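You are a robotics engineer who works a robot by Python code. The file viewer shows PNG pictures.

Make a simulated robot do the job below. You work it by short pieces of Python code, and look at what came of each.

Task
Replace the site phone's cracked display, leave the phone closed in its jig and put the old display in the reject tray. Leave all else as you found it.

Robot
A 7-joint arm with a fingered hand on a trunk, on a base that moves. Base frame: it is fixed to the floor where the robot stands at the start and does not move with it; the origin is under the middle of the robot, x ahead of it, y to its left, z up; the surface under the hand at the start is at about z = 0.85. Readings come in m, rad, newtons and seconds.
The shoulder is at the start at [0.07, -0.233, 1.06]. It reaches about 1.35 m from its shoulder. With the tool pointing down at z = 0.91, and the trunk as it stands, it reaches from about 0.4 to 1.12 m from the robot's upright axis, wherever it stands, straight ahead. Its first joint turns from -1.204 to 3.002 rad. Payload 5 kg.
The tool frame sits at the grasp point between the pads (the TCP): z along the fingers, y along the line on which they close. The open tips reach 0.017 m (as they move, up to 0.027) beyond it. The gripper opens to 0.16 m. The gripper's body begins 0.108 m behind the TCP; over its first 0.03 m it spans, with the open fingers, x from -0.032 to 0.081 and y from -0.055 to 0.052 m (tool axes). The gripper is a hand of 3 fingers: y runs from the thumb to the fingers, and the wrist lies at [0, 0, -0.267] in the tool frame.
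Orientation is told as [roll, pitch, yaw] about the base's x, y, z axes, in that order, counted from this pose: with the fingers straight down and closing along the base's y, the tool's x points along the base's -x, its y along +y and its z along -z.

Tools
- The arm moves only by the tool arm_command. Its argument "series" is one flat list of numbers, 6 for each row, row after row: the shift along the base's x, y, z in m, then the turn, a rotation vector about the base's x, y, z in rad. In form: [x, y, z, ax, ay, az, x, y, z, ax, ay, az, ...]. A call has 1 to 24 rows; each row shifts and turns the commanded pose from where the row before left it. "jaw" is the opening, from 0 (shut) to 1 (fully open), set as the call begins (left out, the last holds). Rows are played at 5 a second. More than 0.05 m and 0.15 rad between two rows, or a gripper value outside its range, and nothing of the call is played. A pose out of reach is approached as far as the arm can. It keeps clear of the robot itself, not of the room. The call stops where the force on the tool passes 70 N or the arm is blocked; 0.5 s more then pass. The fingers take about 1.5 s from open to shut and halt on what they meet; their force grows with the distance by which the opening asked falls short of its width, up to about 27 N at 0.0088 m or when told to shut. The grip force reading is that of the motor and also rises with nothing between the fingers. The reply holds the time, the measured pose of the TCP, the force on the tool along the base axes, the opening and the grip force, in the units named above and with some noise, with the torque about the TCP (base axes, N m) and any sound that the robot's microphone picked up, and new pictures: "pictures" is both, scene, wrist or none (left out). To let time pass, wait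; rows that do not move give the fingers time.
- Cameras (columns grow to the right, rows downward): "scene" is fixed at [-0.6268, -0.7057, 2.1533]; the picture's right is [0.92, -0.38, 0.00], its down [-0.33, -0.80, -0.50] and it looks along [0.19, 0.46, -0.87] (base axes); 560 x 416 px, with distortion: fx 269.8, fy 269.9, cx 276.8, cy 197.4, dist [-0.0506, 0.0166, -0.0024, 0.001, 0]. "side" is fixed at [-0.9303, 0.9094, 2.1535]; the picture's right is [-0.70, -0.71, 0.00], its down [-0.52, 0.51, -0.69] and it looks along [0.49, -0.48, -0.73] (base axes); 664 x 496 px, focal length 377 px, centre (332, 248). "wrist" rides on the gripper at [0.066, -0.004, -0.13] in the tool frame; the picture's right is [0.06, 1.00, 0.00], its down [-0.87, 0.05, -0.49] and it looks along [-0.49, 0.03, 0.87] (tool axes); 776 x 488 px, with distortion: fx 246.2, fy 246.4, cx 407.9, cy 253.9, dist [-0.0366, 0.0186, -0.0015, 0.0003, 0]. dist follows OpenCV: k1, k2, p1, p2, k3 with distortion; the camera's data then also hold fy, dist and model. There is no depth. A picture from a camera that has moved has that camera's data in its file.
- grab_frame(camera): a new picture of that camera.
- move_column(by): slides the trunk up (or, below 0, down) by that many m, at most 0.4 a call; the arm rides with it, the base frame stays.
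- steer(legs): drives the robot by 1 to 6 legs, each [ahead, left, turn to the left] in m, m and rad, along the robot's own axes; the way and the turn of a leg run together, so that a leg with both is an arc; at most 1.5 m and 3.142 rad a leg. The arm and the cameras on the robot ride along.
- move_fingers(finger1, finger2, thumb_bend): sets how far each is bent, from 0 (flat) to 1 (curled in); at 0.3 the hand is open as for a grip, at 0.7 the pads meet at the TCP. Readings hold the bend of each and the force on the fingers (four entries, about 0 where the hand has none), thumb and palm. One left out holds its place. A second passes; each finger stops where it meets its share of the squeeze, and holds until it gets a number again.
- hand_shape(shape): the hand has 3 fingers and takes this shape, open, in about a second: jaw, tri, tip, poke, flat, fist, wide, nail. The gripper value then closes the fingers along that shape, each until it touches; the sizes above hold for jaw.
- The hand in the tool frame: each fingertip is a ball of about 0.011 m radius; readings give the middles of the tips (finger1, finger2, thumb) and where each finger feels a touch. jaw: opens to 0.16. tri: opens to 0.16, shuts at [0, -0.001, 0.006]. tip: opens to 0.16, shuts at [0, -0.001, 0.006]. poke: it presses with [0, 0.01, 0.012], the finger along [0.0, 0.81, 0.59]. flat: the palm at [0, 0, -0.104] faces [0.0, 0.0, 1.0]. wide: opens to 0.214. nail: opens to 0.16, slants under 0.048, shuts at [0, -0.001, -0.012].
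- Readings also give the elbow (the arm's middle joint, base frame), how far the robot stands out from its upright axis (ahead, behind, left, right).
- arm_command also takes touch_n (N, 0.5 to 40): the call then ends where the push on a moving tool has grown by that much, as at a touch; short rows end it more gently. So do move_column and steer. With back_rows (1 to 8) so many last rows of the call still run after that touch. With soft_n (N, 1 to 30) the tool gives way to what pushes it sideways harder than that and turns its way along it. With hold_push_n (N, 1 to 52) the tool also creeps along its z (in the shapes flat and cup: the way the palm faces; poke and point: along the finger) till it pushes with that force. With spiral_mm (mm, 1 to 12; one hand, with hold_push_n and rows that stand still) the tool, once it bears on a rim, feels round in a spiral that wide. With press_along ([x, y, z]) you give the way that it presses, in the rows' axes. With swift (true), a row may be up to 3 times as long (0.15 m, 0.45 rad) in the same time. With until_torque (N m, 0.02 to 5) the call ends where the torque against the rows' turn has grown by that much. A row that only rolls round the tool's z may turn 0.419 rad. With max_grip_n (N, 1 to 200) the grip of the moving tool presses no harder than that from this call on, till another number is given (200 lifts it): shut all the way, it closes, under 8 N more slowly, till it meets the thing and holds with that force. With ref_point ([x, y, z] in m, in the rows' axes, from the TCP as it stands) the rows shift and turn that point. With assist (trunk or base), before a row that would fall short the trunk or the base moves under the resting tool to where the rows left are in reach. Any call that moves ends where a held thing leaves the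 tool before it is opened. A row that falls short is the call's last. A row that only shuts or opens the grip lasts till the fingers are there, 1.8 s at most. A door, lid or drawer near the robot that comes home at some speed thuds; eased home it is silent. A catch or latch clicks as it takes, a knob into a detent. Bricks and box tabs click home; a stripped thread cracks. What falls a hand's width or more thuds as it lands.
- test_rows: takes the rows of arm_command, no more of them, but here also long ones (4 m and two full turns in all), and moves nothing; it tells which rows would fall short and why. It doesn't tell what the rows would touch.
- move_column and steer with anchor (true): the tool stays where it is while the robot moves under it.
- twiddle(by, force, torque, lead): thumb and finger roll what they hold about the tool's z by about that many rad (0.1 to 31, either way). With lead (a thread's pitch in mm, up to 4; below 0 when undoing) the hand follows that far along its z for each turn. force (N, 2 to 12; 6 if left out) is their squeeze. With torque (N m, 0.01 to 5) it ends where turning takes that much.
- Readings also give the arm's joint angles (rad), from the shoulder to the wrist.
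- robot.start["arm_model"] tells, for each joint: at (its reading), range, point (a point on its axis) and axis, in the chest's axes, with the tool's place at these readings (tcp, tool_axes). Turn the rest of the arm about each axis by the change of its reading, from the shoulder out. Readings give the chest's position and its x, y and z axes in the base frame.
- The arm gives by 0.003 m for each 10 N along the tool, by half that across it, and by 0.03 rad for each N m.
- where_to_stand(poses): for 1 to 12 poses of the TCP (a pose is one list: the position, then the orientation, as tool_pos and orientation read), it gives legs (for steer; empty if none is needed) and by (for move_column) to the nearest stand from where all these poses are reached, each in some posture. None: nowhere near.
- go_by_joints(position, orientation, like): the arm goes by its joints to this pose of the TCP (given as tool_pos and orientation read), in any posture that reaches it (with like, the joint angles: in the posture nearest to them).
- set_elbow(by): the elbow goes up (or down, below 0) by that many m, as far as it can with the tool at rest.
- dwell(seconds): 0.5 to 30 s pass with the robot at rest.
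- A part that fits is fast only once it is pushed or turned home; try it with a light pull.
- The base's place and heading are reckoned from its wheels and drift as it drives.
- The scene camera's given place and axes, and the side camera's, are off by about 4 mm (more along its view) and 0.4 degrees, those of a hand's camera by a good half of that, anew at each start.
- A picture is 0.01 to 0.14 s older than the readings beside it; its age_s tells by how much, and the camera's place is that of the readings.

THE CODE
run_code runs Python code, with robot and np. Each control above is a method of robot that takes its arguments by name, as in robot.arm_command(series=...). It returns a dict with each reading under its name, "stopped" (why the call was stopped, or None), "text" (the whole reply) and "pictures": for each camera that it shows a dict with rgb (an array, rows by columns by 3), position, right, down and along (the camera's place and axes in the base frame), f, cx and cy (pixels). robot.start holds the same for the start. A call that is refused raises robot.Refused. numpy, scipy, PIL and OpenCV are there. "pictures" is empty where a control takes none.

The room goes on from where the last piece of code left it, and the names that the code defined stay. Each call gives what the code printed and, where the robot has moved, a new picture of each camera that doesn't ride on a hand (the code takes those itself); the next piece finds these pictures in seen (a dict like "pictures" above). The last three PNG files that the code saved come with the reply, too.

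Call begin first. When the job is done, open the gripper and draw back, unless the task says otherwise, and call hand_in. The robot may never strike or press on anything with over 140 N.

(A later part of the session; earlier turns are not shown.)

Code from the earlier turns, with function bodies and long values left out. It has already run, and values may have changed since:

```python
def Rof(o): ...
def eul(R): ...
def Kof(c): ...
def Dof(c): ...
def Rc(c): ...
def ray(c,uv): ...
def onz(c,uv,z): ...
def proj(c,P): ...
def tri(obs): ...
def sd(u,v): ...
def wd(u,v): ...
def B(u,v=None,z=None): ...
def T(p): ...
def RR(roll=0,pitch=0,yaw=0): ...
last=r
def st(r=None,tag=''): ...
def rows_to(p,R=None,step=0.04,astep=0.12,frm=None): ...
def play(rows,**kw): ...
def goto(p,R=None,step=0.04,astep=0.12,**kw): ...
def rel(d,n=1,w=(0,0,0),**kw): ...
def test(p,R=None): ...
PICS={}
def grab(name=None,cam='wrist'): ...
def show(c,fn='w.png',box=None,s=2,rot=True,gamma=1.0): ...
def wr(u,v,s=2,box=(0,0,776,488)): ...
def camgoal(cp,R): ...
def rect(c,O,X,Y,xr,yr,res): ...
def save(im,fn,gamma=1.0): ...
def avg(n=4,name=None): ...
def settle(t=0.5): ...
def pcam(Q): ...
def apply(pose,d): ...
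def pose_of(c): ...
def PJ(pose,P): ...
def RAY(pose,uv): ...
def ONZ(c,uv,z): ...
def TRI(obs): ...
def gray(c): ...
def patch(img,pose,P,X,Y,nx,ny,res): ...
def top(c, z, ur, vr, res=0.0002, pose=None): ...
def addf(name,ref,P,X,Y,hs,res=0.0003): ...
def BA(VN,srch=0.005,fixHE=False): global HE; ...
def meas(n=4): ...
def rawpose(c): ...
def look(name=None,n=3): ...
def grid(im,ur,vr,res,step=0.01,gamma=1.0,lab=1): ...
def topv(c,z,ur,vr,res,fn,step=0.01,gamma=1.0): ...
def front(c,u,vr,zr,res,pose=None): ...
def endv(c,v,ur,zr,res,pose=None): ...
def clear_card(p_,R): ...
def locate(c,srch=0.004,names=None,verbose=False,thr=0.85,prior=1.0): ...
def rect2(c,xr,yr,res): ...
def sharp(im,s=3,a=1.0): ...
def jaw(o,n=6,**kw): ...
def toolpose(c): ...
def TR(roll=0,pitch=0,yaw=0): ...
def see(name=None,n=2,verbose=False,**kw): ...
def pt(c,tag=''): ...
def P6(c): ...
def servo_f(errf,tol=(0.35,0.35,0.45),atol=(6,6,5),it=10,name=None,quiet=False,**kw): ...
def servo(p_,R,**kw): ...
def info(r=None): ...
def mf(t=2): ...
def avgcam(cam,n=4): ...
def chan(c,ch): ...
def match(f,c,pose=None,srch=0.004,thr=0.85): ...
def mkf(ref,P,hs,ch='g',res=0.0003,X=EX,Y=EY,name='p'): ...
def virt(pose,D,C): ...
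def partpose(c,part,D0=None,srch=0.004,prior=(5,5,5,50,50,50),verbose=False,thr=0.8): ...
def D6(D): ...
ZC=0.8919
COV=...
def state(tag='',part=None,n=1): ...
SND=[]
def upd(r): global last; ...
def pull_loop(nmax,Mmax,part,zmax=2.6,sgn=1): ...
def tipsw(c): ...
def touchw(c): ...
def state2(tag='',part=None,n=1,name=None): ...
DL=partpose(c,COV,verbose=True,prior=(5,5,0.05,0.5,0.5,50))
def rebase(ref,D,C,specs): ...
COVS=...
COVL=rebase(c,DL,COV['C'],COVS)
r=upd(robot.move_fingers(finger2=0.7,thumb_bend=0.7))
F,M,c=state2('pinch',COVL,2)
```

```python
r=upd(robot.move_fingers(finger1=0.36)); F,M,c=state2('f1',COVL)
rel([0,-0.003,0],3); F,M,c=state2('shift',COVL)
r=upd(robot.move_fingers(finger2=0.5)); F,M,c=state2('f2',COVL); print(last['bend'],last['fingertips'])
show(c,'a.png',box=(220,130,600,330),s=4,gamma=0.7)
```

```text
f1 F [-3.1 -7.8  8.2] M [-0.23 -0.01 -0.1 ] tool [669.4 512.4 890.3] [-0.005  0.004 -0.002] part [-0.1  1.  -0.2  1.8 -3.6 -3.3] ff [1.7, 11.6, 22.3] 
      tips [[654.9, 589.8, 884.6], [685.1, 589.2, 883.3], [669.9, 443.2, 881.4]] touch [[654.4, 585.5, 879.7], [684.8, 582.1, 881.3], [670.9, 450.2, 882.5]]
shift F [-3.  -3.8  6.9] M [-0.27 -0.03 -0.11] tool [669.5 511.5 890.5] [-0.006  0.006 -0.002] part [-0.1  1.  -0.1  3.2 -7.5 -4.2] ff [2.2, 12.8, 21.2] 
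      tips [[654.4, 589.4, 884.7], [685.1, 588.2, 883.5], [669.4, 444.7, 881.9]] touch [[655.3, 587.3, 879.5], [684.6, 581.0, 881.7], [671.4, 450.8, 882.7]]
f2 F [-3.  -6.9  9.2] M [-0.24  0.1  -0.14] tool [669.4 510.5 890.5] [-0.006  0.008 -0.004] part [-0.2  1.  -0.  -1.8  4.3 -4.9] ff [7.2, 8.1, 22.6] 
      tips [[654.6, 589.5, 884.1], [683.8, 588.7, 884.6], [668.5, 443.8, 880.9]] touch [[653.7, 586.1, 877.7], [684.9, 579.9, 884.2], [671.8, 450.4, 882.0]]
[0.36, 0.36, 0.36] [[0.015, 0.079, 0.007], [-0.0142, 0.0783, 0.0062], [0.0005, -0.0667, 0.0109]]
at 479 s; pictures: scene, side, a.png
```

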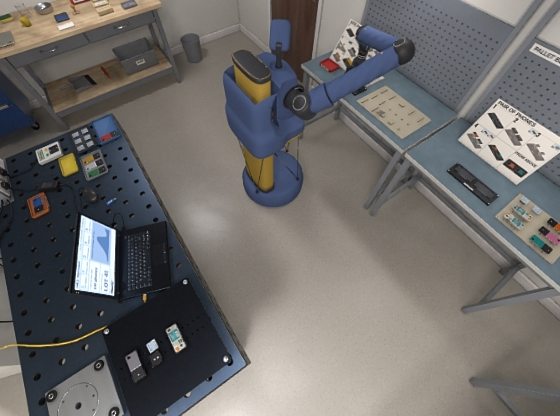

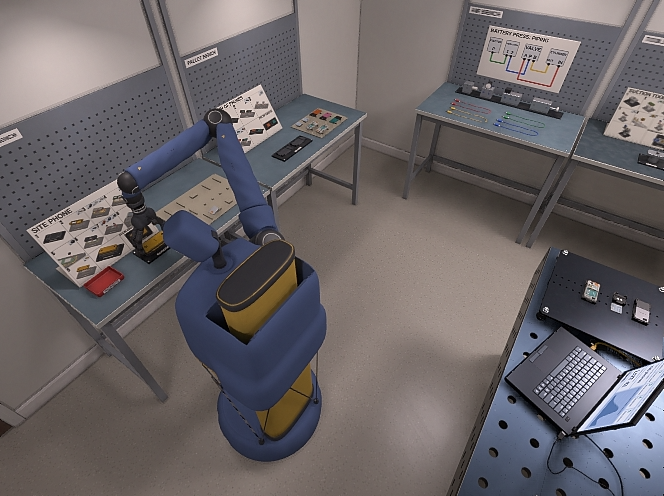

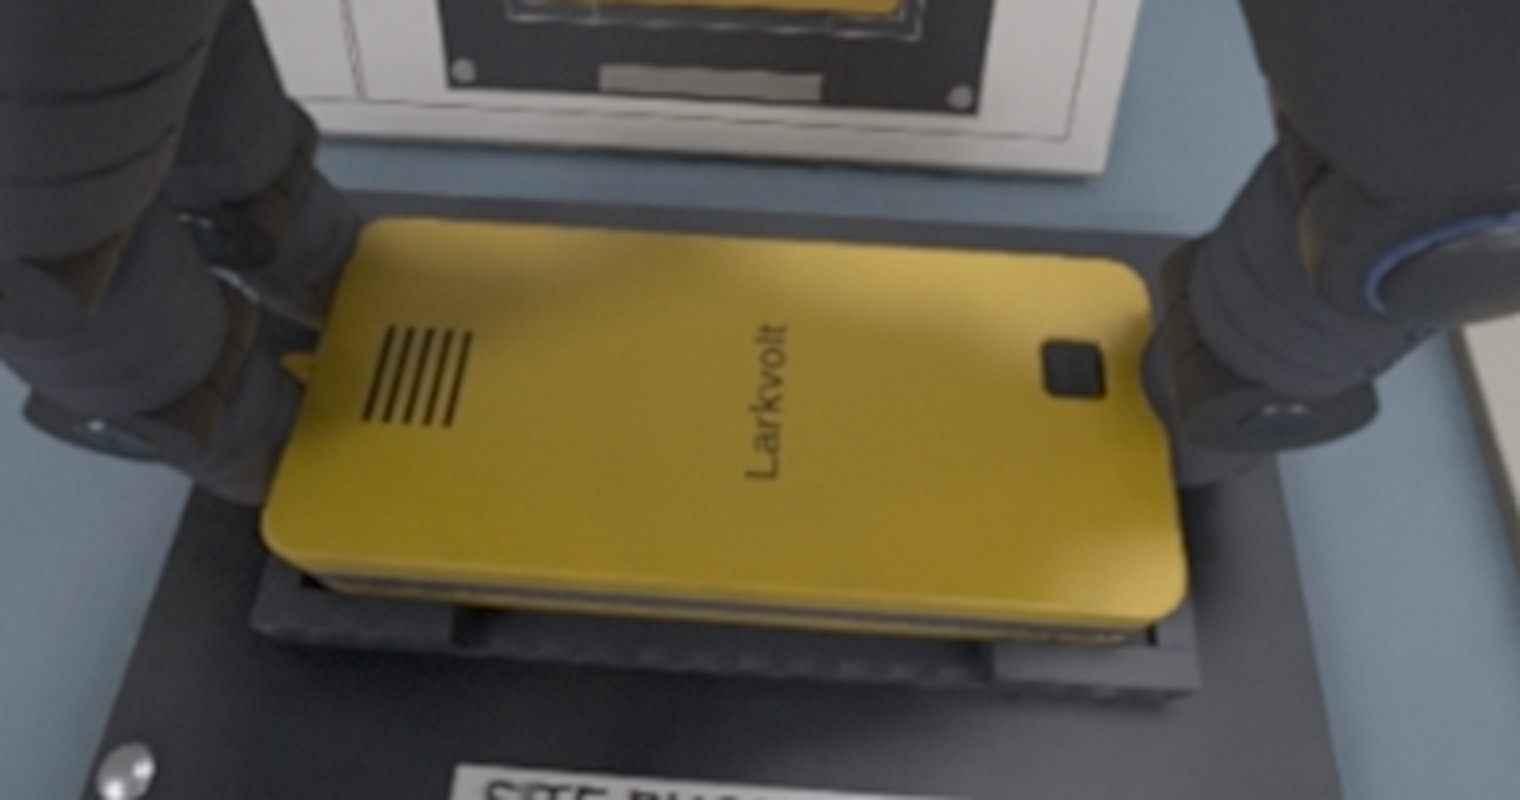

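```python
r=upd(robot.move_fingers(finger2=0.345,thumb_bend=0.34)); F,M,c=state2('open',COVL)
rel([0,0,0.003],3)
r=upd(robot.move_fingers(finger1=0.378)); 
servo([0.670,0.5167,0.8925],TR(0,0,0.003),quiet=True,tol=(.5,.4,.8))
r=rel([0,0,-0.008],16,touch_n=6); F,M,c=state2('press',COVL)
r=upd(robot.move_fingers(finger2=0.385,thumb_bend=0.378)); F,M,c=state2('near',COVL); print(last['fingertips'])
r=upd(robot.move_fingers(finger2=0.42,thumb_bend=0.40)); F,M,c=state2('pinch',COVL); print(last['fingertips'])
```

```text
open F [-3.6 -3.1  6.7] M [-0.57  0.05 -0.28] tool [669.3 512.1 890.6] [-0.002  0.007 -0.006] part [ -0.    1.    0.2  -3.2 -11.3  -0.6] ff [7.6, 0.0, 4.6] 
      tips [[654.7, 589.3, 883.4], [685.0, 594.3, 884.7], [668.6, 441.6, 880.4]] touch [[654.8, 588.6, 876.1], None, [674.5, 445.7, 876.3]]
  it 2 err mm [ 0.1  -0.13  0.02] mrad [-1.8 -1.7  0.9] n 19 F [-1.  -7.   0.4]
press F [-2.1 -4.1  3.5] M [ 0.1   0.04 -0.03] tool [670.1 513.5 891.7] [-0.008  0.002 -0.006] part [ -0.1   1.   -0.2   6.2 -19.3  -0.9] ff [0.0, 0.1, 10.8] 
      tips [[656.0, 591.4, 885.6], [685.8, 595.6, 885.3], [669.4, 443.6, 880.7]] touch [None, None, [672.8, 449.3, 881.4]]
near F [ 0.4 -0.6  2.4] M [0.13 0.   0.01] tool [670.4 514.8 889.5] [ 0.001  0.004 -0.002] part [-0.5  0.3 -0.  -4.1  8.4 -6.5] ff [0.0, 0.1, 0.0] 
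      tips [[655.8, 595.9, 886.8], [685.0, 590.8, 885.5], [671.1, 437.9, 885.6]] touch []
[[0.0147, 0.081, 0.0038], [-0.0145, 0.076, 0.005], [-0.0009, -0.0769, 0.0047]]
pinch F [0.4 0.2 2. ] M [0.14 0.03 0.03] tool [670.5 516.  890.5] [0.006 0.005 0.001] part [-0.3  0.1 -0.   1.9  2.  -9.7] ff [2.8, 10.3, 5.9] 
      tips [[655.0, 591.6, 884.1], [685.8, 586.9, 885.6], [670.2, 443.2, 885.8]] touch [[655.2, 591.5, 874.2], [685.7, 579.0, 884.2], [671.0, 450.4, 886.8]]
[[0.0153, 0.0756, 0.0079], [-0.0154, 0.0709, 0.0062], [0.0003, -0.0728, 0.0051]]
at 495 s; pictures: scene, side
```

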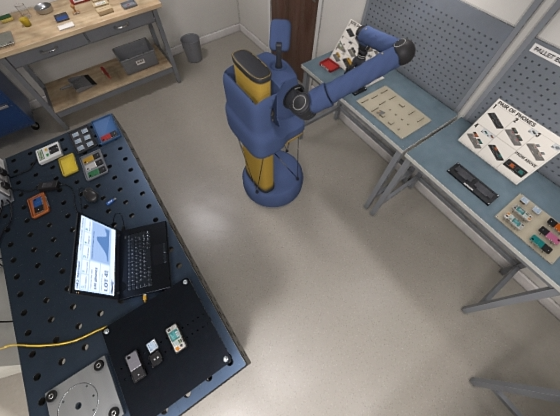

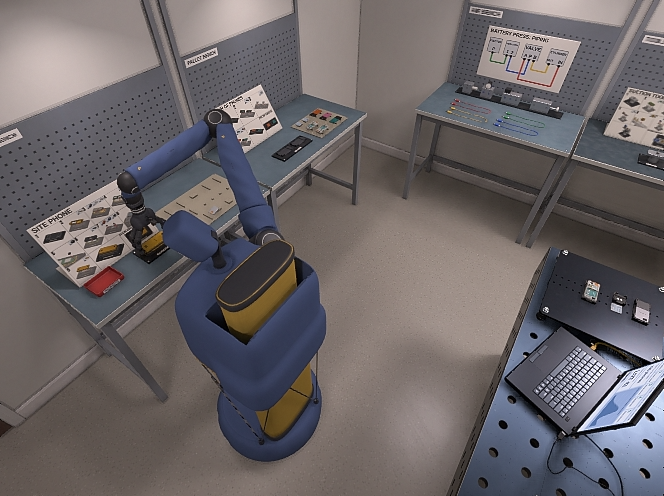

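```python
def loads(F,M):
    # vertical loads at finger 1, finger 2 and thumb (up on the hand = pressing down)
    A=np.array([[1,1,1],[0.075,0.064,-0.064],[0.015,-0.015,0]]); b=np.array([F[2],M[0]-0.012*F[1],M[1]+0.012*F[0]])
    return np.round(np.linalg.solve(A,b),1)
r=upd(robot.move_fingers(finger2=0.43,thumb_bend=0.41)); F,M,c=state2('pinch',COVL)
for i in range(3):
    rel([0,0,-0.0014],2,[-0.014,0,0]); F,M,c=state2('press',COVL); print('      loads',loads(F,M),last['fingertips'])
```

```text
pinch F [ 0.7 -1.7  2.4] M [-0.06  0.01  0.08] tool [670.4 514.5 890.3] [-0.002  0.004  0.001] part [ -0.3   0.6  -0.1   1.6  -2.2 -10.2] ff [0.6, 10.4, 12.5] 
      tips [[655.2, 592.6, 885.2], [685.3, 587.5, 886.2], [670.9, 442.7, 886.2]] touch [[655.0, 593.0, 874.9], [684.9, 578.8, 884.8], [670.3, 451.6, 886.3]]
press F [0.2 1.5 2.4] M [0.24 0.   0.03] tool [670.4 514.5 890.3] [-0.008  0.004  0.002] part [-0.3  0.8  0.  -0.7  2.5 -9.5] ff [3.1, 7.3, 11.8] 
      tips [[655.6, 593.0, 884.5], [684.8, 586.9, 885.5], [670.6, 442.8, 886.3]] touch [[655.4, 592.4, 874.7], [685.1, 580.7, 884.3], [670.7, 453.3, 886.8]]
      loads [ 1.6  1.2 -0.4] [[0.0146, 0.0785, 0.0061], [-0.0146, 0.0724, 0.0051], [-0.0001, -0.0717, 0.0055]]
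press F [ 0.7 -0.7  6.3] M [0.54 0.1  0.01] tool [670.3 514.2 889.6] [-0.016  0.009  0.003] part [-0.4  0.8 -0.  -0.1  4.4 -6.9] ff [5.5, 5.6, 10.6] 
      tips [[655.5, 592.1, 883.1], [684.9, 588.4, 884.7], [670.8, 443.4, 885.6]] touch [[655.7, 591.9, 875.2], [684.8, 579.6, 883.9], [670.7, 452.2, 886.6]]
      loads [ 7.2 -0.3 -0.5] [[0.0145, 0.0781, 0.0062], [-0.0149, 0.0743, 0.0044], [-0.0003, -0.0707, 0.006]]
press F [ 0.8 -4.   9.6] M [0.67 0.09 0.09] tool [670.4 514.6 889.6] [-0.023  0.003  0.005] part [-0.3  0.9  0.1 -2.6  2.6 -5. ] ff [8.1, 5.2, 10.8] 
      tips [[655.1, 592.1, 884.0], [685.0, 588.3, 885.1], [671.0, 443.0, 886.4]] touch [[655.1, 592.8, 874.9], [685.5, 580.5, 883.3], [670.6, 452.3, 886.3]]
      loads [ 8.1  1.6 -0.1] [[0.0149, 0.0777, 0.0047], [-0.0149, 0.0737, 0.0036], [-0.0003, -0.0715, 0.0057]]
at 503 s; pictures: scene, side
```

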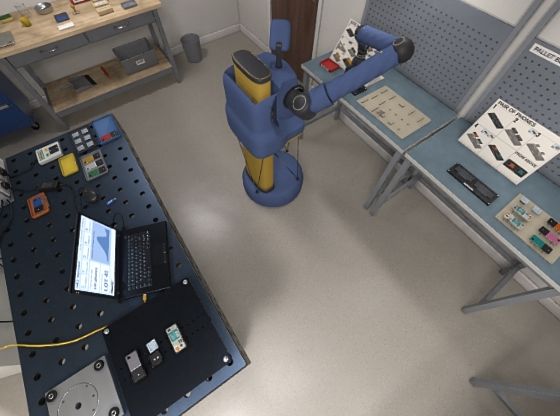

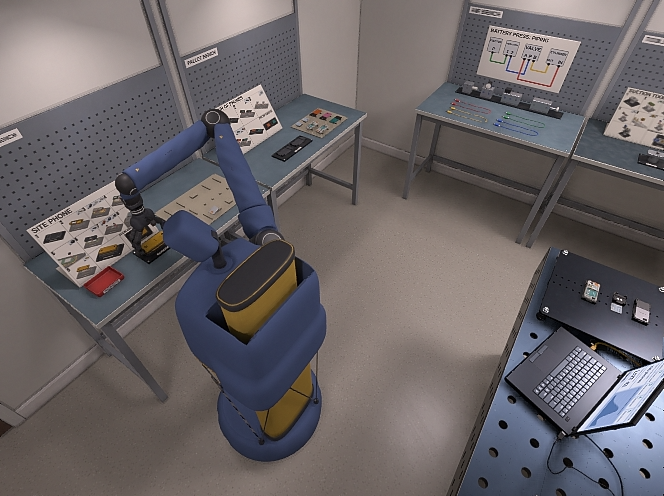

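```python
def pry(th,dp=0):
    c=see(n=1); Rt,p_=toolpose(c); rp=Rt@np.array([0.015,0.076,0.010])
    w=th*np.array([0.1,-0.995,0])+dp*np.array([-0.014,0,0])
    d=-np.cross(th*np.array([0.1,-0.995,0]),rp)+dp*np.array([0,0,-0.0014])
    return rel(d,2,w)
n0=len(SND)
for i in range(5):
    pry(0.03,0.7); F,M,c=state2('pry',COVL); print('      loads',loads(F,M),last['fingertips'])
    if len(SND)>n0: break
show(c,'a.png',box=(220,130,600,330),s=4,gamma=0.7)
```

```text
pry F [-0.3 -3.1 12.7] M [0.49 0.05 0.1 ] tool [670.1 514.3 889.5] [-0.025 -0.021  0.004] part [ -0.4   0.9   0.6 -11.9  -6.   -9.5] ff [11.7, 4.1, 4.6] 
      tips [[654.6, 592.9, 882.6], [684.5, 587.7, 885.4], [671.0, 442.2, 887.0]] touch [[655.2, 593.3, 875.3], [685.0, 580.3, 884.3], [670.1, 451.8, 888.1]]
      loads [6.6 3.3 2.8] [[0.0154, 0.0788, 0.0055], [-0.0145, 0.0734, 0.0034], [-0.0005, -0.072, 0.0052]]
pry F [-0.6 -2.3 14.3] M [0.52 0.1  0.11] tool [669.8 513.8 889.5] [-0.027 -0.052  0.002] part [-0.4  0.9  0.3 -2.6 -7.4 -9. ] ff [15.2, 4.4, 5.8] 
      tips [[654.7, 592.9, 882.2], [685.2, 586.8, 885.2], [670.4, 442.5, 886.2]] touch [[654.4, 592.2, 874.7], [684.7, 579.7, 886.1], [670.3, 451.4, 886.6]]
      loads [8.4 2.3 3.6] [[0.0154, 0.0793, 0.0053], [-0.0152, 0.0731, 0.0041], [-0.0002, -0.0711, 0.0061]]
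pry F [ 1.6 -2.9 19.7] M [0.82 0.12 0.09] tool [669.  514.2 890.2] [-0.037 -0.084  0.001] part [ -1.1   1.1   1.8 -31.5  20.1  -8.1] ff [15.9, 5.5, 10.4] 
      tips [[654.4, 593.2, 881.9], [685.0, 587.4, 886.0], [668.7, 442.7, 887.6]] touch [[653.7, 592.3, 874.6], [684.2, 580.4, 887.1], [669.9, 451.9, 887.4]]
      loads [12.3  3.1  4.2] [[0.0152, 0.0793, 0.005], [-0.0156, 0.0734, 0.0037], [0.0007, -0.0713, 0.0061]]
pry F [ 0.6 -3.5 20.4] M [0.76 0.2  0.1 ] tool [668.6 514.  890.6] [-0.032 -0.115  0.001] part [ -0.8   1.2   2.4 -21.2 -55.2  -9.7] ff [21.7, 5.6, 10.1] 
      tips [[655.1, 593.9, 882.1], [684.4, 587.4, 887.3], [669.4, 443.3, 887.4]] touch [[654.2, 593.2, 875.7], [684.2, 580.4, 888.0], [669.2, 452.3, 886.7]]
      loads [14.6  0.5  5.2] [[0.0144, 0.0801, 0.0053], [-0.0153, 0.0735, 0.0037], [-0.0003, -0.0706, 0.0064]]
pry F [ 0.4 -3.1 23.4] M [1.91 0.45 0.16] tool [668.4 514.3 890. ] [-0.024 -0.14  -0.001] part [ -0.3   1.1   1.4 -45.1   2.1 -26.7] ff [20.2, 6.9, 15.0] 
      tips [[654.8, 593.2, 882.6], [684.0, 586.9, 887.6], [668.2, 443.8, 887.8]] touch [[654.6, 593.2, 875.5], [684.1, 580.1, 888.3], [668.8, 452.0, 886.7]]
      loads [27.4 -2.9 -1.2] [[0.0147, 0.079, 0.0044], [-0.0149, 0.0728, 0.0036], [0.0005, -0.0704, 0.0048]]
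at 516 s; pictures: scene, side, a.png
```

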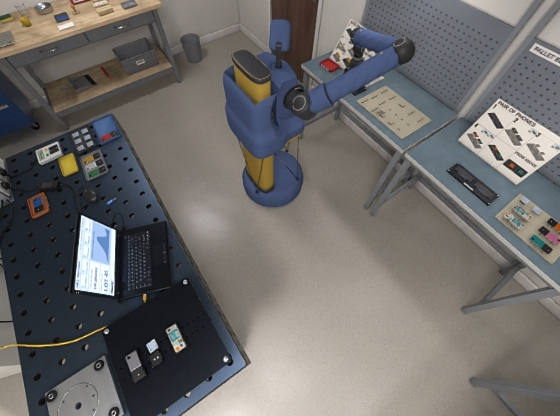

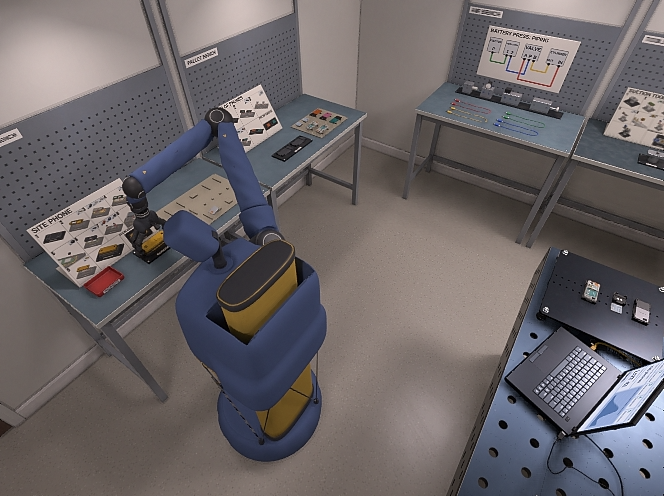

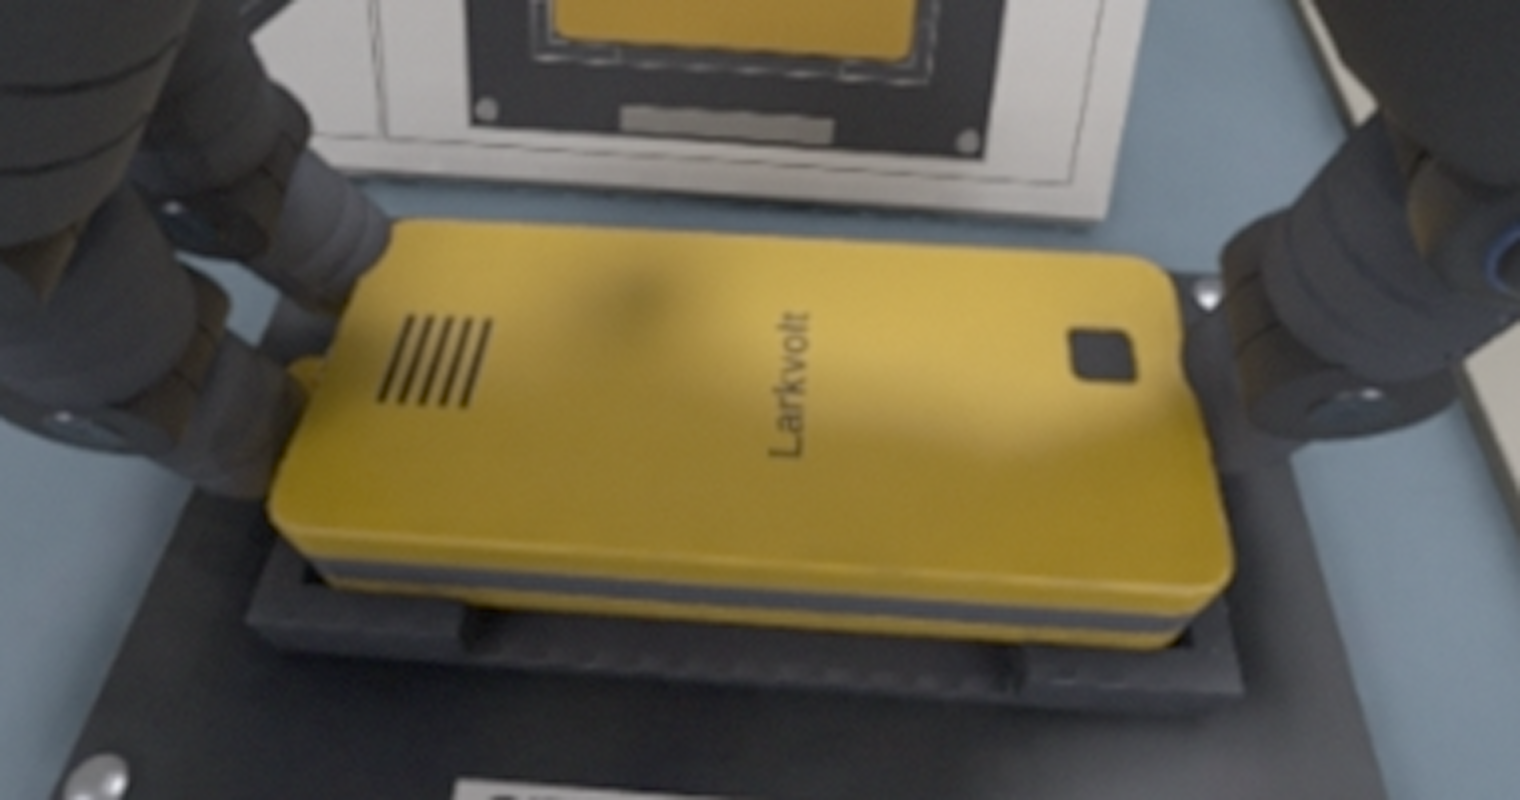

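```python
def rep(tag):
    F,M,c=state2(tag,COVL); Ms=[T(settle(0.5)['moment']) for i in range(4)]; print('      loads',loads(F,np.mean(Ms,0)),'Mx',np.round(np.array(Ms)[:,0],2),last['fingertips']); return F,M,c
r=upd(robot.move_fingers(finger2=0.47,thumb_bend=0.42)); F,M,c=rep('tight')
for i in range(3):
    pry(0.03,0.0); F,M,c=rep('pry')
    if len(SND)>n0: break
show(c,'a.png',box=(220,130,600,330),s=4,gamma=0.7)
```

```text
tight F [-0.3 -5.8 23.5] M [1.83 0.36 0.27] tool [668.3 514.5 891.2] [-0.022 -0.141 -0.   ] part [  0.    1.2   1.5 -46.2   2.7 -23.9] ff [23.4, 7.1, 15.8] 
      tips [[654.7, 592.5, 881.8], [683.2, 586.1, 888.0], [669.2, 443.7, 887.7]] touch [[655.1, 592.7, 875.6], [683.8, 580.6, 888.6], [669.2, 452.1, 886.9]]
      loads [22.4  1.2 -0. ] Mx [1.65 1.81 1.59 1.7 ] [[0.015, 0.0777, 0.005], [-0.0148, 0.0708, 0.0047], [-0.0001, -0.0725, 0.0056]]
pry F [ 0.1 -4.8 23.7] M [1.67 0.38 0.13] tool [667.8 515.3 890.8] [-0.024 -0.171 -0.003] part [ -0.2   1.3   2.  -52.5  19.9 -30.1] ff [21.2, 7.1, 15.2] 
      tips [[654.0, 592.7, 882.2], [683.9, 587.3, 887.2], [668.3, 444.6, 887.7]] touch [[655.1, 591.6, 875.3], [683.8, 580.4, 887.5], [668.2, 451.8, 888.7]]
      loads [23.2  0.2  0.3] Mx [1.74 1.56 1.63 1.77] [[0.0157, 0.0794, 0.0077], [-0.0147, 0.0728, 0.0044], [-0.0001, -0.0689, 0.005]]
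pry F [ 0.1 -6.8 23.1] M [1.46 0.34 0.18] tool [667.4 514.9 891.7] [-0.022 -0.201 -0.002] part [ -1.1   1.3   3.2 -30.3 -42.6  -4.5] ff [24.7, 7.2, 10.6] 
      tips [[654.6, 592.6, 882.6], [682.7, 586.9, 889.3], [668.0, 443.6, 888.2]] touch [[654.2, 591.6, 874.6], [683.2, 580.7, 889.2], [668.2, 452.6, 887.7]]
      loads [23.5 -0.8  0.4] Mx [1.67 1.53 1.66 1.55] [[0.0154, 0.0745, 0.0057], [-0.015, 0.0698, 0.0047], [-0.0002, -0.0746, 0.0038]]
pry F [ 0.3 -3.8 24.8] M [1.83 0.39 0.24] tool [666.5 515.2 890.9] [-0.018 -0.228 -0.011] part [ -1.9   1.3   3.  -37.9  11.4 -11.6] ff [20.5, 9.4, 16.2] 
      tips [[654.9, 593.1, 882.1], [684.2, 585.7, 887.1], [666.5, 444.2, 887.5]] touch [[653.3, 593.0, 875.3], [684.3, 579.9, 888.5], [666.4, 451.7, 888.0]]
      loads [23.1  0.9  0.7] Mx [1.71 1.81 1.64 1.67] [[0.0158, 0.0774, 0.0065], [-0.0147, 0.0714, 0.0054], [0.0002, -0.0707, 0.0052]]
at 535 s; pictures: scene, side, a.png
```

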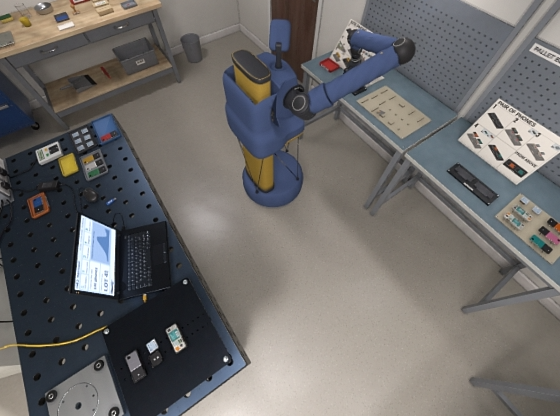

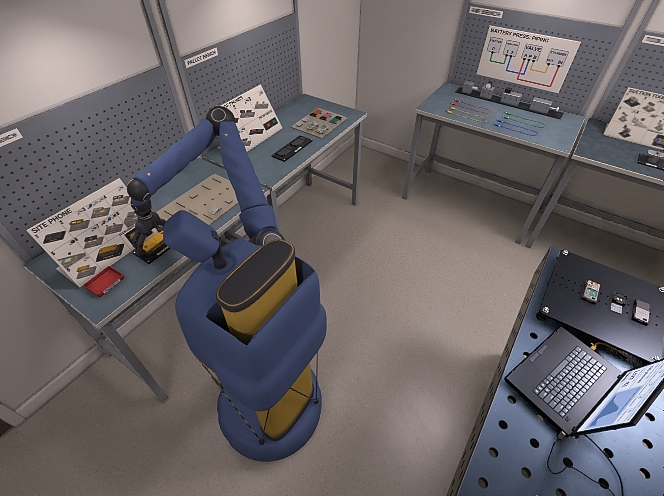

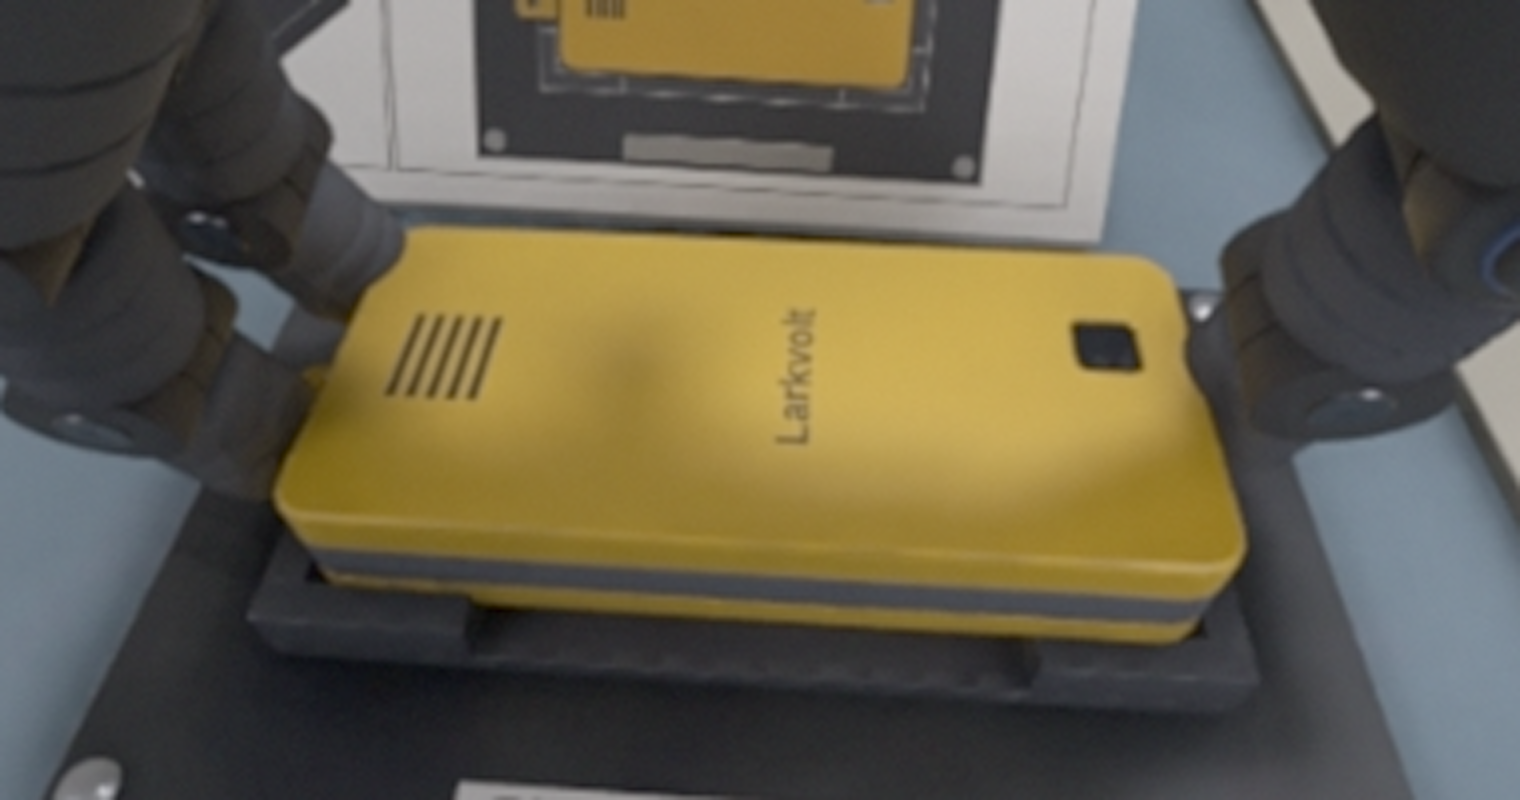

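```python
for i in range(4):
    pry(-0.06,-1.4)
    F,M,c=state2('back',COVL)
r=upd(robot.move_fingers(finger2=0.385,thumb_bend=0.378)); F,M,c=state2('loose',COVL)
r=upd(robot.move_fingers(finger2=0.35,thumb_bend=0.345)); F,M,c=state2('open',COVL)
rel([0,0.001,0.004],4); r=upd(robot.move_fingers(finger1=0.35)); F,M,c=state2('up',COVL,3)
show(c,'a.png',box=(220,130,600,330),s=4,gamma=0.7)
```

```text
back F [ 0.2 -2.3 18.2] M [1.16 0.16 0.1 ] tool [667.5 515.7 890.8] [-0.013 -0.173 -0.008] part [ -0.8   1.2   2.6 -22.9 -30.1  -6. ] ff [17.8, 9.2, 13.3] 
      tips [[654.7, 592.9, 882.5], [683.4, 586.2, 888.1], [667.6, 444.2, 886.9]] touch [[654.4, 592.9, 875.4], [684.6, 579.7, 888.7], [667.7, 452.5, 887.9]]
back F [-1.8 -1.6 14.7] M [0.84 0.   0.2 ] tool [668.7 513.6 890.2] [-0.012 -0.118 -0.006] part [ -0.2   1.3   2.3 -21.9 -51.7  -6.3] ff [15.9, 10.1, 16.0] 
      tips [[654.9, 592.7, 882.5], [684.8, 586.6, 887.6], [668.6, 444.6, 887.3]] touch [[654.6, 593.1, 873.5], [685.0, 580.7, 886.9], [668.3, 452.6, 885.8]]
back F [-0.2 -4.   8.3] M [ 0.48 -0.03  0.06] tool [669.1 515.7 890.6] [-0.003 -0.057 -0.004] part [ -0.4   1.3   2.3 -35.9 -17.5 -10.8] ff [10.9, 7.7, 7.0] 
      tips [[654.9, 592.0, 882.3], [684.5, 587.2, 886.3], [669.2, 443.5, 887.7]] touch [[654.5, 591.5, 875.4], [684.5, 580.9, 886.9], [668.6, 452.5, 888.1]]
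back F [-0.8 -1.1  2.7] M [ 0.24 -0.06  0.12] tool [669.7 512.5 889.9] [-0.006 -0.    -0.002] part [  0.1   1.1   1.4 -21.2  12.1  -4.8] ff [3.9, 10.0, 16.1] 
      tips [[654.5, 590.6, 882.9], [685.2, 585.4, 885.5], [669.8, 444.9, 884.4]] touch [[654.3, 589.6, 875.5], [684.9, 581.0, 885.1], [669.7, 452.2, 885.6]]
loose F [-0.1 -1.2  3.6] M [ 0.14 -0.05  0.03] tool [669.7 514.7 889.9] [-0.006  0.    -0.004] part [ 0.   0.9  0.1 -1.  -3.1 -3.3] ff [3.3, 3.6, 2.4] 
      tips [[655.1, 592.4, 883.3], [685.5, 588.0, 883.8], [668.5, 440.7, 885.7]] touch [[654.8, 592.9, 874.8], [684.8, 581.9, 881.2], [668.9, 451.3, 886.1]]
open F [ 0.1 -0.7  4.4] M [ 0.09 -0.02  0.  ] tool [669.6 514.4 889.2] [-0.011  0.001 -0.005] part [-0.1  0.6  0.  -1.8  1.1 -5.9] ff [2.1, 0.1, 0.1] 
      tips [[654.8, 593.8, 883.7], [684.6, 595.4, 882.4], [669.2, 433.4, 885.3]] touch [[655.2, 594.5, 875.0], None, None]
up F [ 0.5  0.1 -0.2] M [ 0.02 -0.01  0.01] tool [670.4 515.2 892. ] [-0.013  0.001 -0.006] part [-0.  -0.1  0.   0.5  1.9 -1.7] ff [0.0, 0.1, 0.1] 
      tips [[656.0, 595.5, 886.2], [686.6, 594.8, 886.2], [669.4, 431.2, 889.2]] touch []
at 553 s; pictures: scene, side, a.png
```

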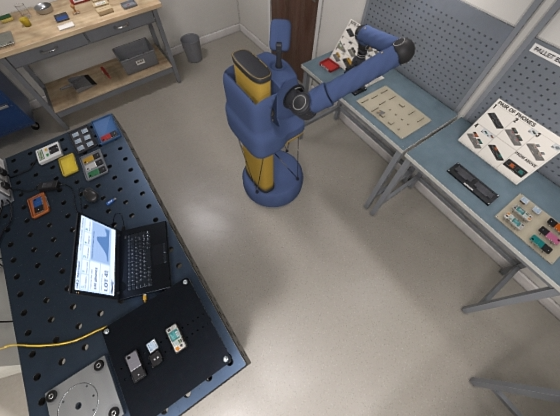

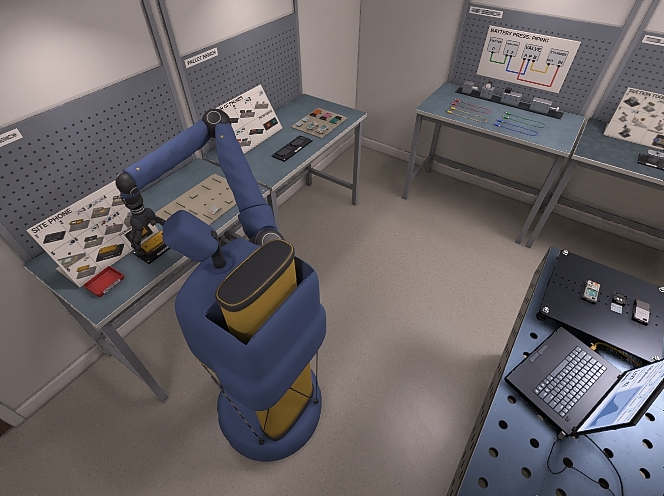

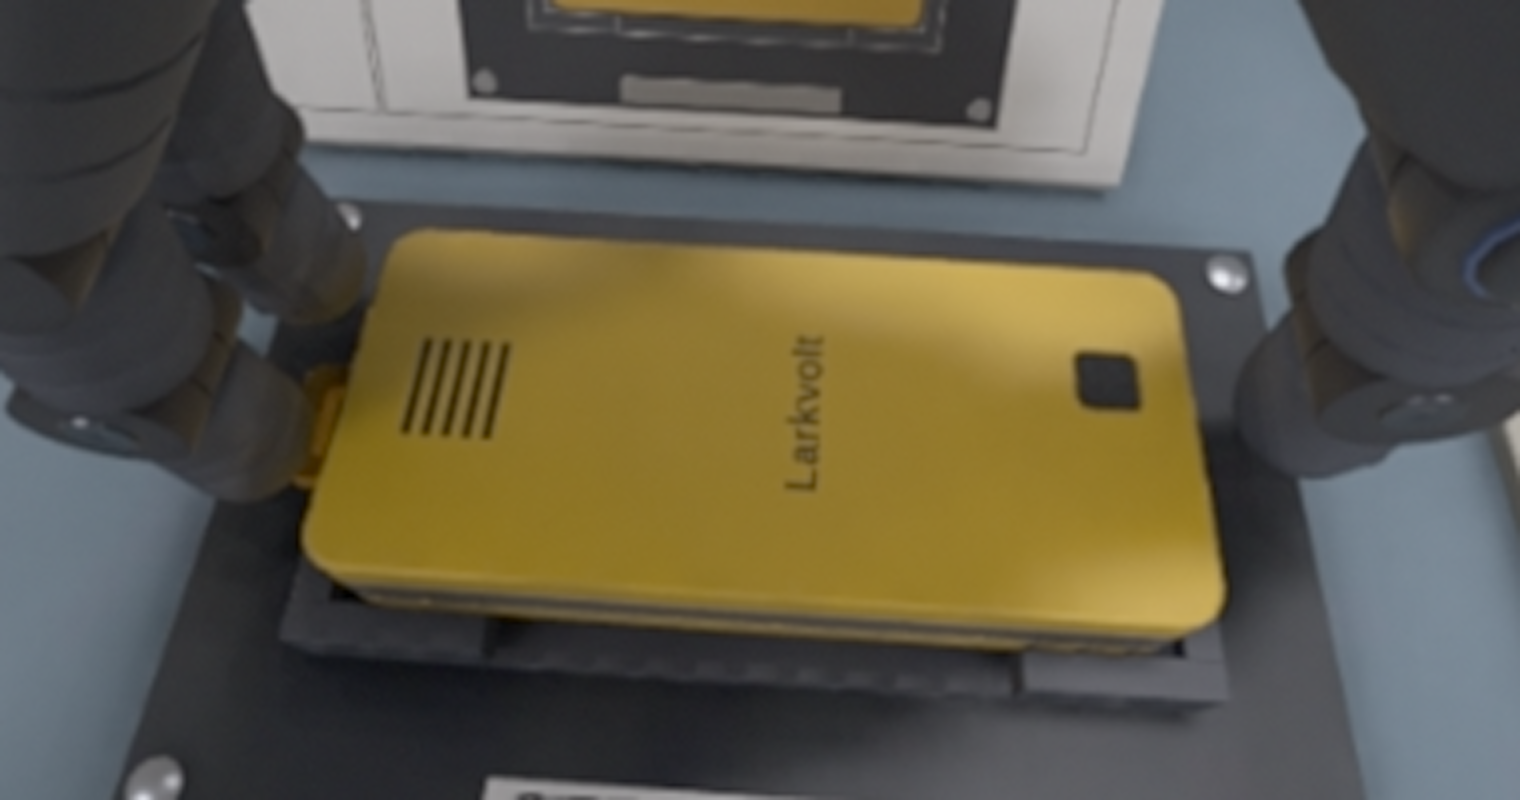

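```python
rel([0,0,0.025],5)
upd(robot.hand_shape(shape='jaw')); jaw(0.14)
servo([0.6623,0.516,0.905],TR(0,0,0.003),quiet=True,tol=(.6,.6,1))
r=rel([0,0,-0.012],8,touch_n=3); 
c=servo([0.6623,0.516,0.8912],TR(0,0,0.003),quiet=True,tol=(.5,.5,.4))
F,M,c=state2('open',COVL,3,'len3')
D=partpose(c,COVL,verbose=True,prior=(5,5,0.05,0.5,0.5,50)); COVL=rebase(c,D,COV['C'],COVS)
jaw(0.0,10,max_grip_n=200); F,M,c=state2('grip',COVL,2); print(last['opening'],last['grasp_force'])
```

```text
it 2 err mm [-0.11  0.04  0.75] mrad [-0.3 -4.8  0.3] n 25 F [ 0.1 -0.5 -0.3]
  it 3 err mm [ 0.28  0.29 -0.12] mrad [-0.3 -5.7  0.2] n 23 F [ 0.2  0.8 -0.5]
open F [-0.1  0.  -0.4] M [-0.04  0.02  0.03] tool [662.  515.7 891.3] [0.    0.006 0.003] part [ -0.1   0.    0.2   2.6 -16.2  -0.7] ff [0.2, 0.0, 0.0] 
      tips [[647.2, 595.8, 886.1], [676.2, 595.5, 885.8], [662.7, 431.9, 887.5]] touch []
  part [-0.16 -0.    0.03 -0.03 -0.06  1.12] feat [0, 1, 2, 4, 5, 6, 7] err [0.03 0.1  0.2  0.77 0.06 0.21 0.72] sd [0.04 0.04 0.04 0.49 0.5  0.75]
grip F [-0.3  2.2  0.2] M [-0.    0.04  0.02] tool [662.  516.2 891.3] [0.    0.007 0.003] part [-0.2  0.  -0.1 -1.9  0.3  3.4] ff [13.7, 13.7, 24.9] 
      tips [[646.2, 586.8, 885.6], [676.3, 589.1, 885.3], [662.0, 443.1, 887.1]] touch [[646.9, 579.4, 885.1], [672.1, 594.1, 875.4], [661.5, 452.0, 887.6]]
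0.1231 26.3
at 572 s; pictures: scene, side
```

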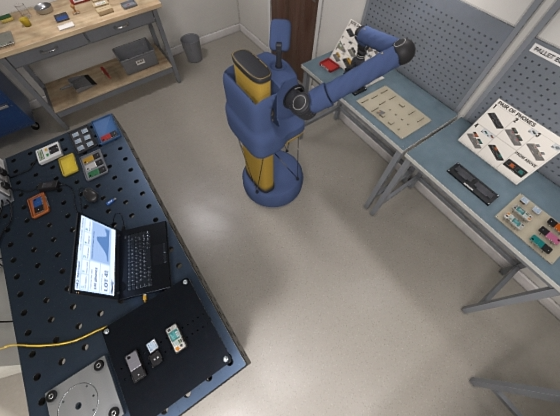

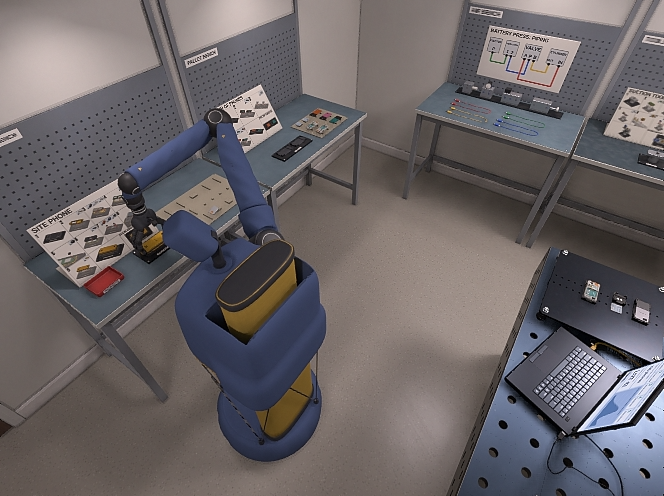

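```python
jaw(0.14)
c=servo([0.6628,0.5155,0.8927],TR(0,0,0.003),quiet=True,tol=(.5,.5,.4))
jaw(0.0,10,max_grip_n=200); F,M,c=state2('grip',COVL,2); print(last['opening'],last['grasp_force'])
def st3(tag,part):
    F=mf(0.6); M=T(last['moment']); c=see(n=1); D=partpose(c,part,srch=0.005); Rt,p_=toolpose(c)
    d=D6(D) if D else None
    print(tag,'F',np.round(F,1),'M',M.round(2),'tool',np.round(p_*1e3,1),np.round(eul(Rt),3),'part',np.round(d,1) if D else None,'ff',[last['finger forces'][i] for i in(0,1,4)]); return F,M,d
for i in range(6):
    rel([0,0,0],1,[0,0,0.018]); F,M,d=st3('tw',COVL)
    if abs(M[2])>1.1: break
```

```text
it 2 err mm [-0.37  0.19  0.32] mrad [ 3.  -0.2 -0. ] n 23 F [0.2 0.3 0.4]
grip F [-0.3  2.6  0.7] M [ 0.03  0.   -0.01] tool [663.1 515.8 892.7] [-0.003 -0.     0.003] part [-0.1 -0.1 -0.1  2.3 -1.7  2.9] ff [13.8, 13.8, 24.5] 
      tips [[647.8, 587.3, 887.7], [677.7, 587.3, 886.5], [662.9, 442.4, 888.6]] touch [[648.1, 579.9, 887.7], [677.6, 580.4, 886.5], [664.1, 451.2, 889.2]]
0.1212 27.2
tw F [-1.1  3.1  0.8] M [-0.03 -0.04 -0.13] tool [663.  515.9 892.6] [-0.002  0.001  0.012] part [-0.3  0.  -0.1  2.4 -0.   9.9] ff [14.0, 14.0, 24.6]
tw F [-1.4  2.9  1. ] M [-0.02 -0.07 -0.46] tool [663.  516.  892.6] [-0.002  0.001  0.022] part [-0.4  0.1 -0.1  1.1  2.1 13.9] ff [14.5, 14.3, 24.6]
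tw F [-1.   3.  -0.1] M [-0.04 -0.01 -0.84] tool [663.  516.  892.8] [-0.003  0.001  0.027] part [-0.5  0.1 -0.   2.4  3.1 15. ] ff [14.9, 13.6, 24.7]
tw F [-1.   3.9 -0.2] M [-0.   -0.06 -1.25] tool [663.  516.  892.9] [-0.003  0.003  0.033] part [-0.5  0.1  0.1  2.8  7.1 15.9] ff [15.5, 13.8, 24.6]
at 587 s; pictures: scene, side
```

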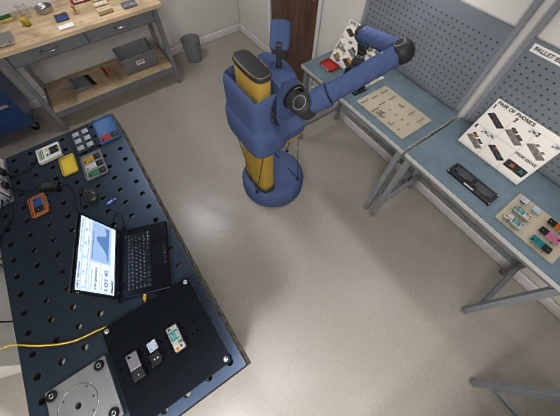

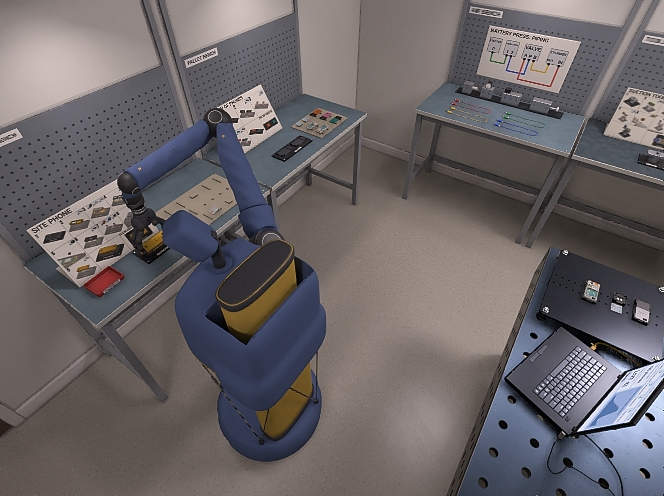

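```python
def pull(nmax,part,zmax=2.2,step=0.0008):
    n0=len(SND); Fp=None; zp=None
    for i in range(nmax):
        r=rel([0,0,step]); F0=T(r['contact_force']); F,M,d=st3('up %.1f'%F0[2],part)
        if d is None or len(SND)>n0 or d[2]>zmax or (Fp is not None and (F[2]-Fp>2.5 or d[2]-zp>1.5)): break
        Fp=F[2]; zp=d[2]
pull(9,COVL)
```

```text
up 0.0 F [-1.1  3.5  0.2] M [-0.04 -0.05 -1.22] tool [663.  516.  892.9] [-0.003  0.003  0.033] part [-0.5  0.1  0.   2.4  6.3 15.8] ff [15.4, 13.9, 24.7]
up -2.2 F [-1.   3.9 -2.2] M [-0.02 -0.05 -1.24] tool [663.  516.  893.1] [-0.003  0.004  0.033] part [-0.5  0.1  0.2  3.5  6.7 16.4] ff [15.3, 13.2, 24.5]
up -3.9 F [ 0.7  5.6 -4.2] M [ 0.08 -0.01 -1.22] tool [662.9 515.8 893.6] [-0.     0.003  0.034] part [-0.5  0.1  0.5  7.1  3.1 15.8] ff [15.7, 14.0, 23.8]
up -4.1 F [ 1.   5.6 -4. ] M [ 0.05 -0.03 -1.22] tool [662.9 515.8 893.6] [-0.     0.002  0.034] part [-0.5  0.1  0.5  7.6  1.7 16.2] ff [15.5, 13.9, 23.9]
up -5.7 F [ 0.1  4.6 -5.7] M [ 0.14 -0.03 -1.23] tool [663.  515.9 894.3] [0.002 0.003 0.034] part [-0.5  0.   1.1 11.3  3.4 16.1] ff [15.0, 13.3, 24.2]
  >> 594.4 ['heard: pop']
up -4.0 F [ 0.6  4.5 -4.2] M [ 0.05 -0.04 -1.05] tool [662.8 515.3 896.4] [0.001 0.003 0.039] part [-0.6 -0.5  3.5  8.5  0.3 20.3] ff [15.0, 13.4, 23.8]
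at 596 s; pictures: scene, side
```

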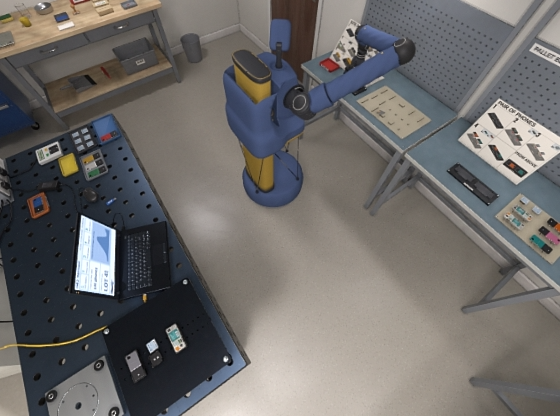

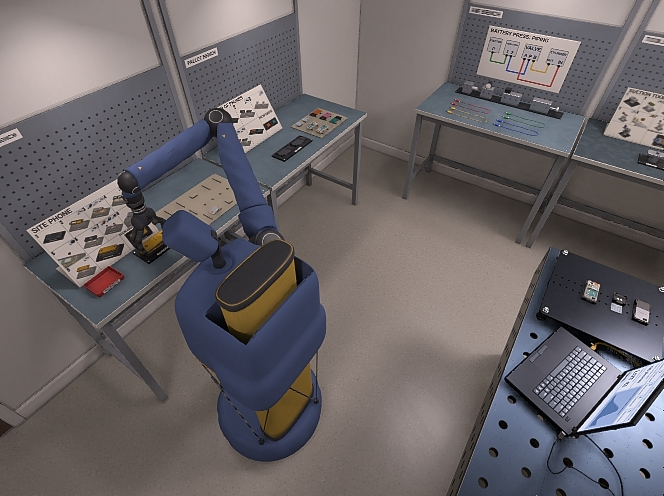

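```python
for i in range(4):
    rel([0,0.0003,-0.0002],2,[0,0,-0.017]); F,M,d=st3('untw',COVL)
print(mf(4))
c=see('pop1',3); show(c,'a.png',box=(220,130,600,330),s=4,gamma=0.7)
```

```text
untw F [-0.   2.7 -1.7] M [-0.05  0.02 -0.62] tool [662.9 515.6 897.3] [-0.003 -0.002  0.035] part [-0.5 -0.4  4.4  1.4 -7.6 21.9] ff [14.0, 12.9, 24.6]
untw F [-0.4  2.1 -0.1] M [-0.02  0.07 -0.3 ] tool [662.9 515.5 896.8] [-0.002 -0.     0.03 ] part [-0.4 -0.4  4.   3.1  0.7 20.6] ff [13.8, 13.0, 24.6]
untw F [-0.4  1.1  0.6] M [ 0.03 -0.03 -0.03] tool [663.1 515.5 896.6] [-0.002  0.001  0.023] part [-0.2 -0.6  3.9  3.2  2.4 16.4] ff [13.5, 12.9, 25.6]
untw F [-0.1  0.6  0.3] M [0.01 0.03 0.  ] tool [663.5 515.4 896.4] [0.    0.003 0.008] part [ 0.2 -0.7  3.6  7.  -2.1  3.1] ff [13.6, 13.0, 25.7]
[-0.0237  0.6884  0.27  ]
at 607 s; pictures: scene, side, a.png
```

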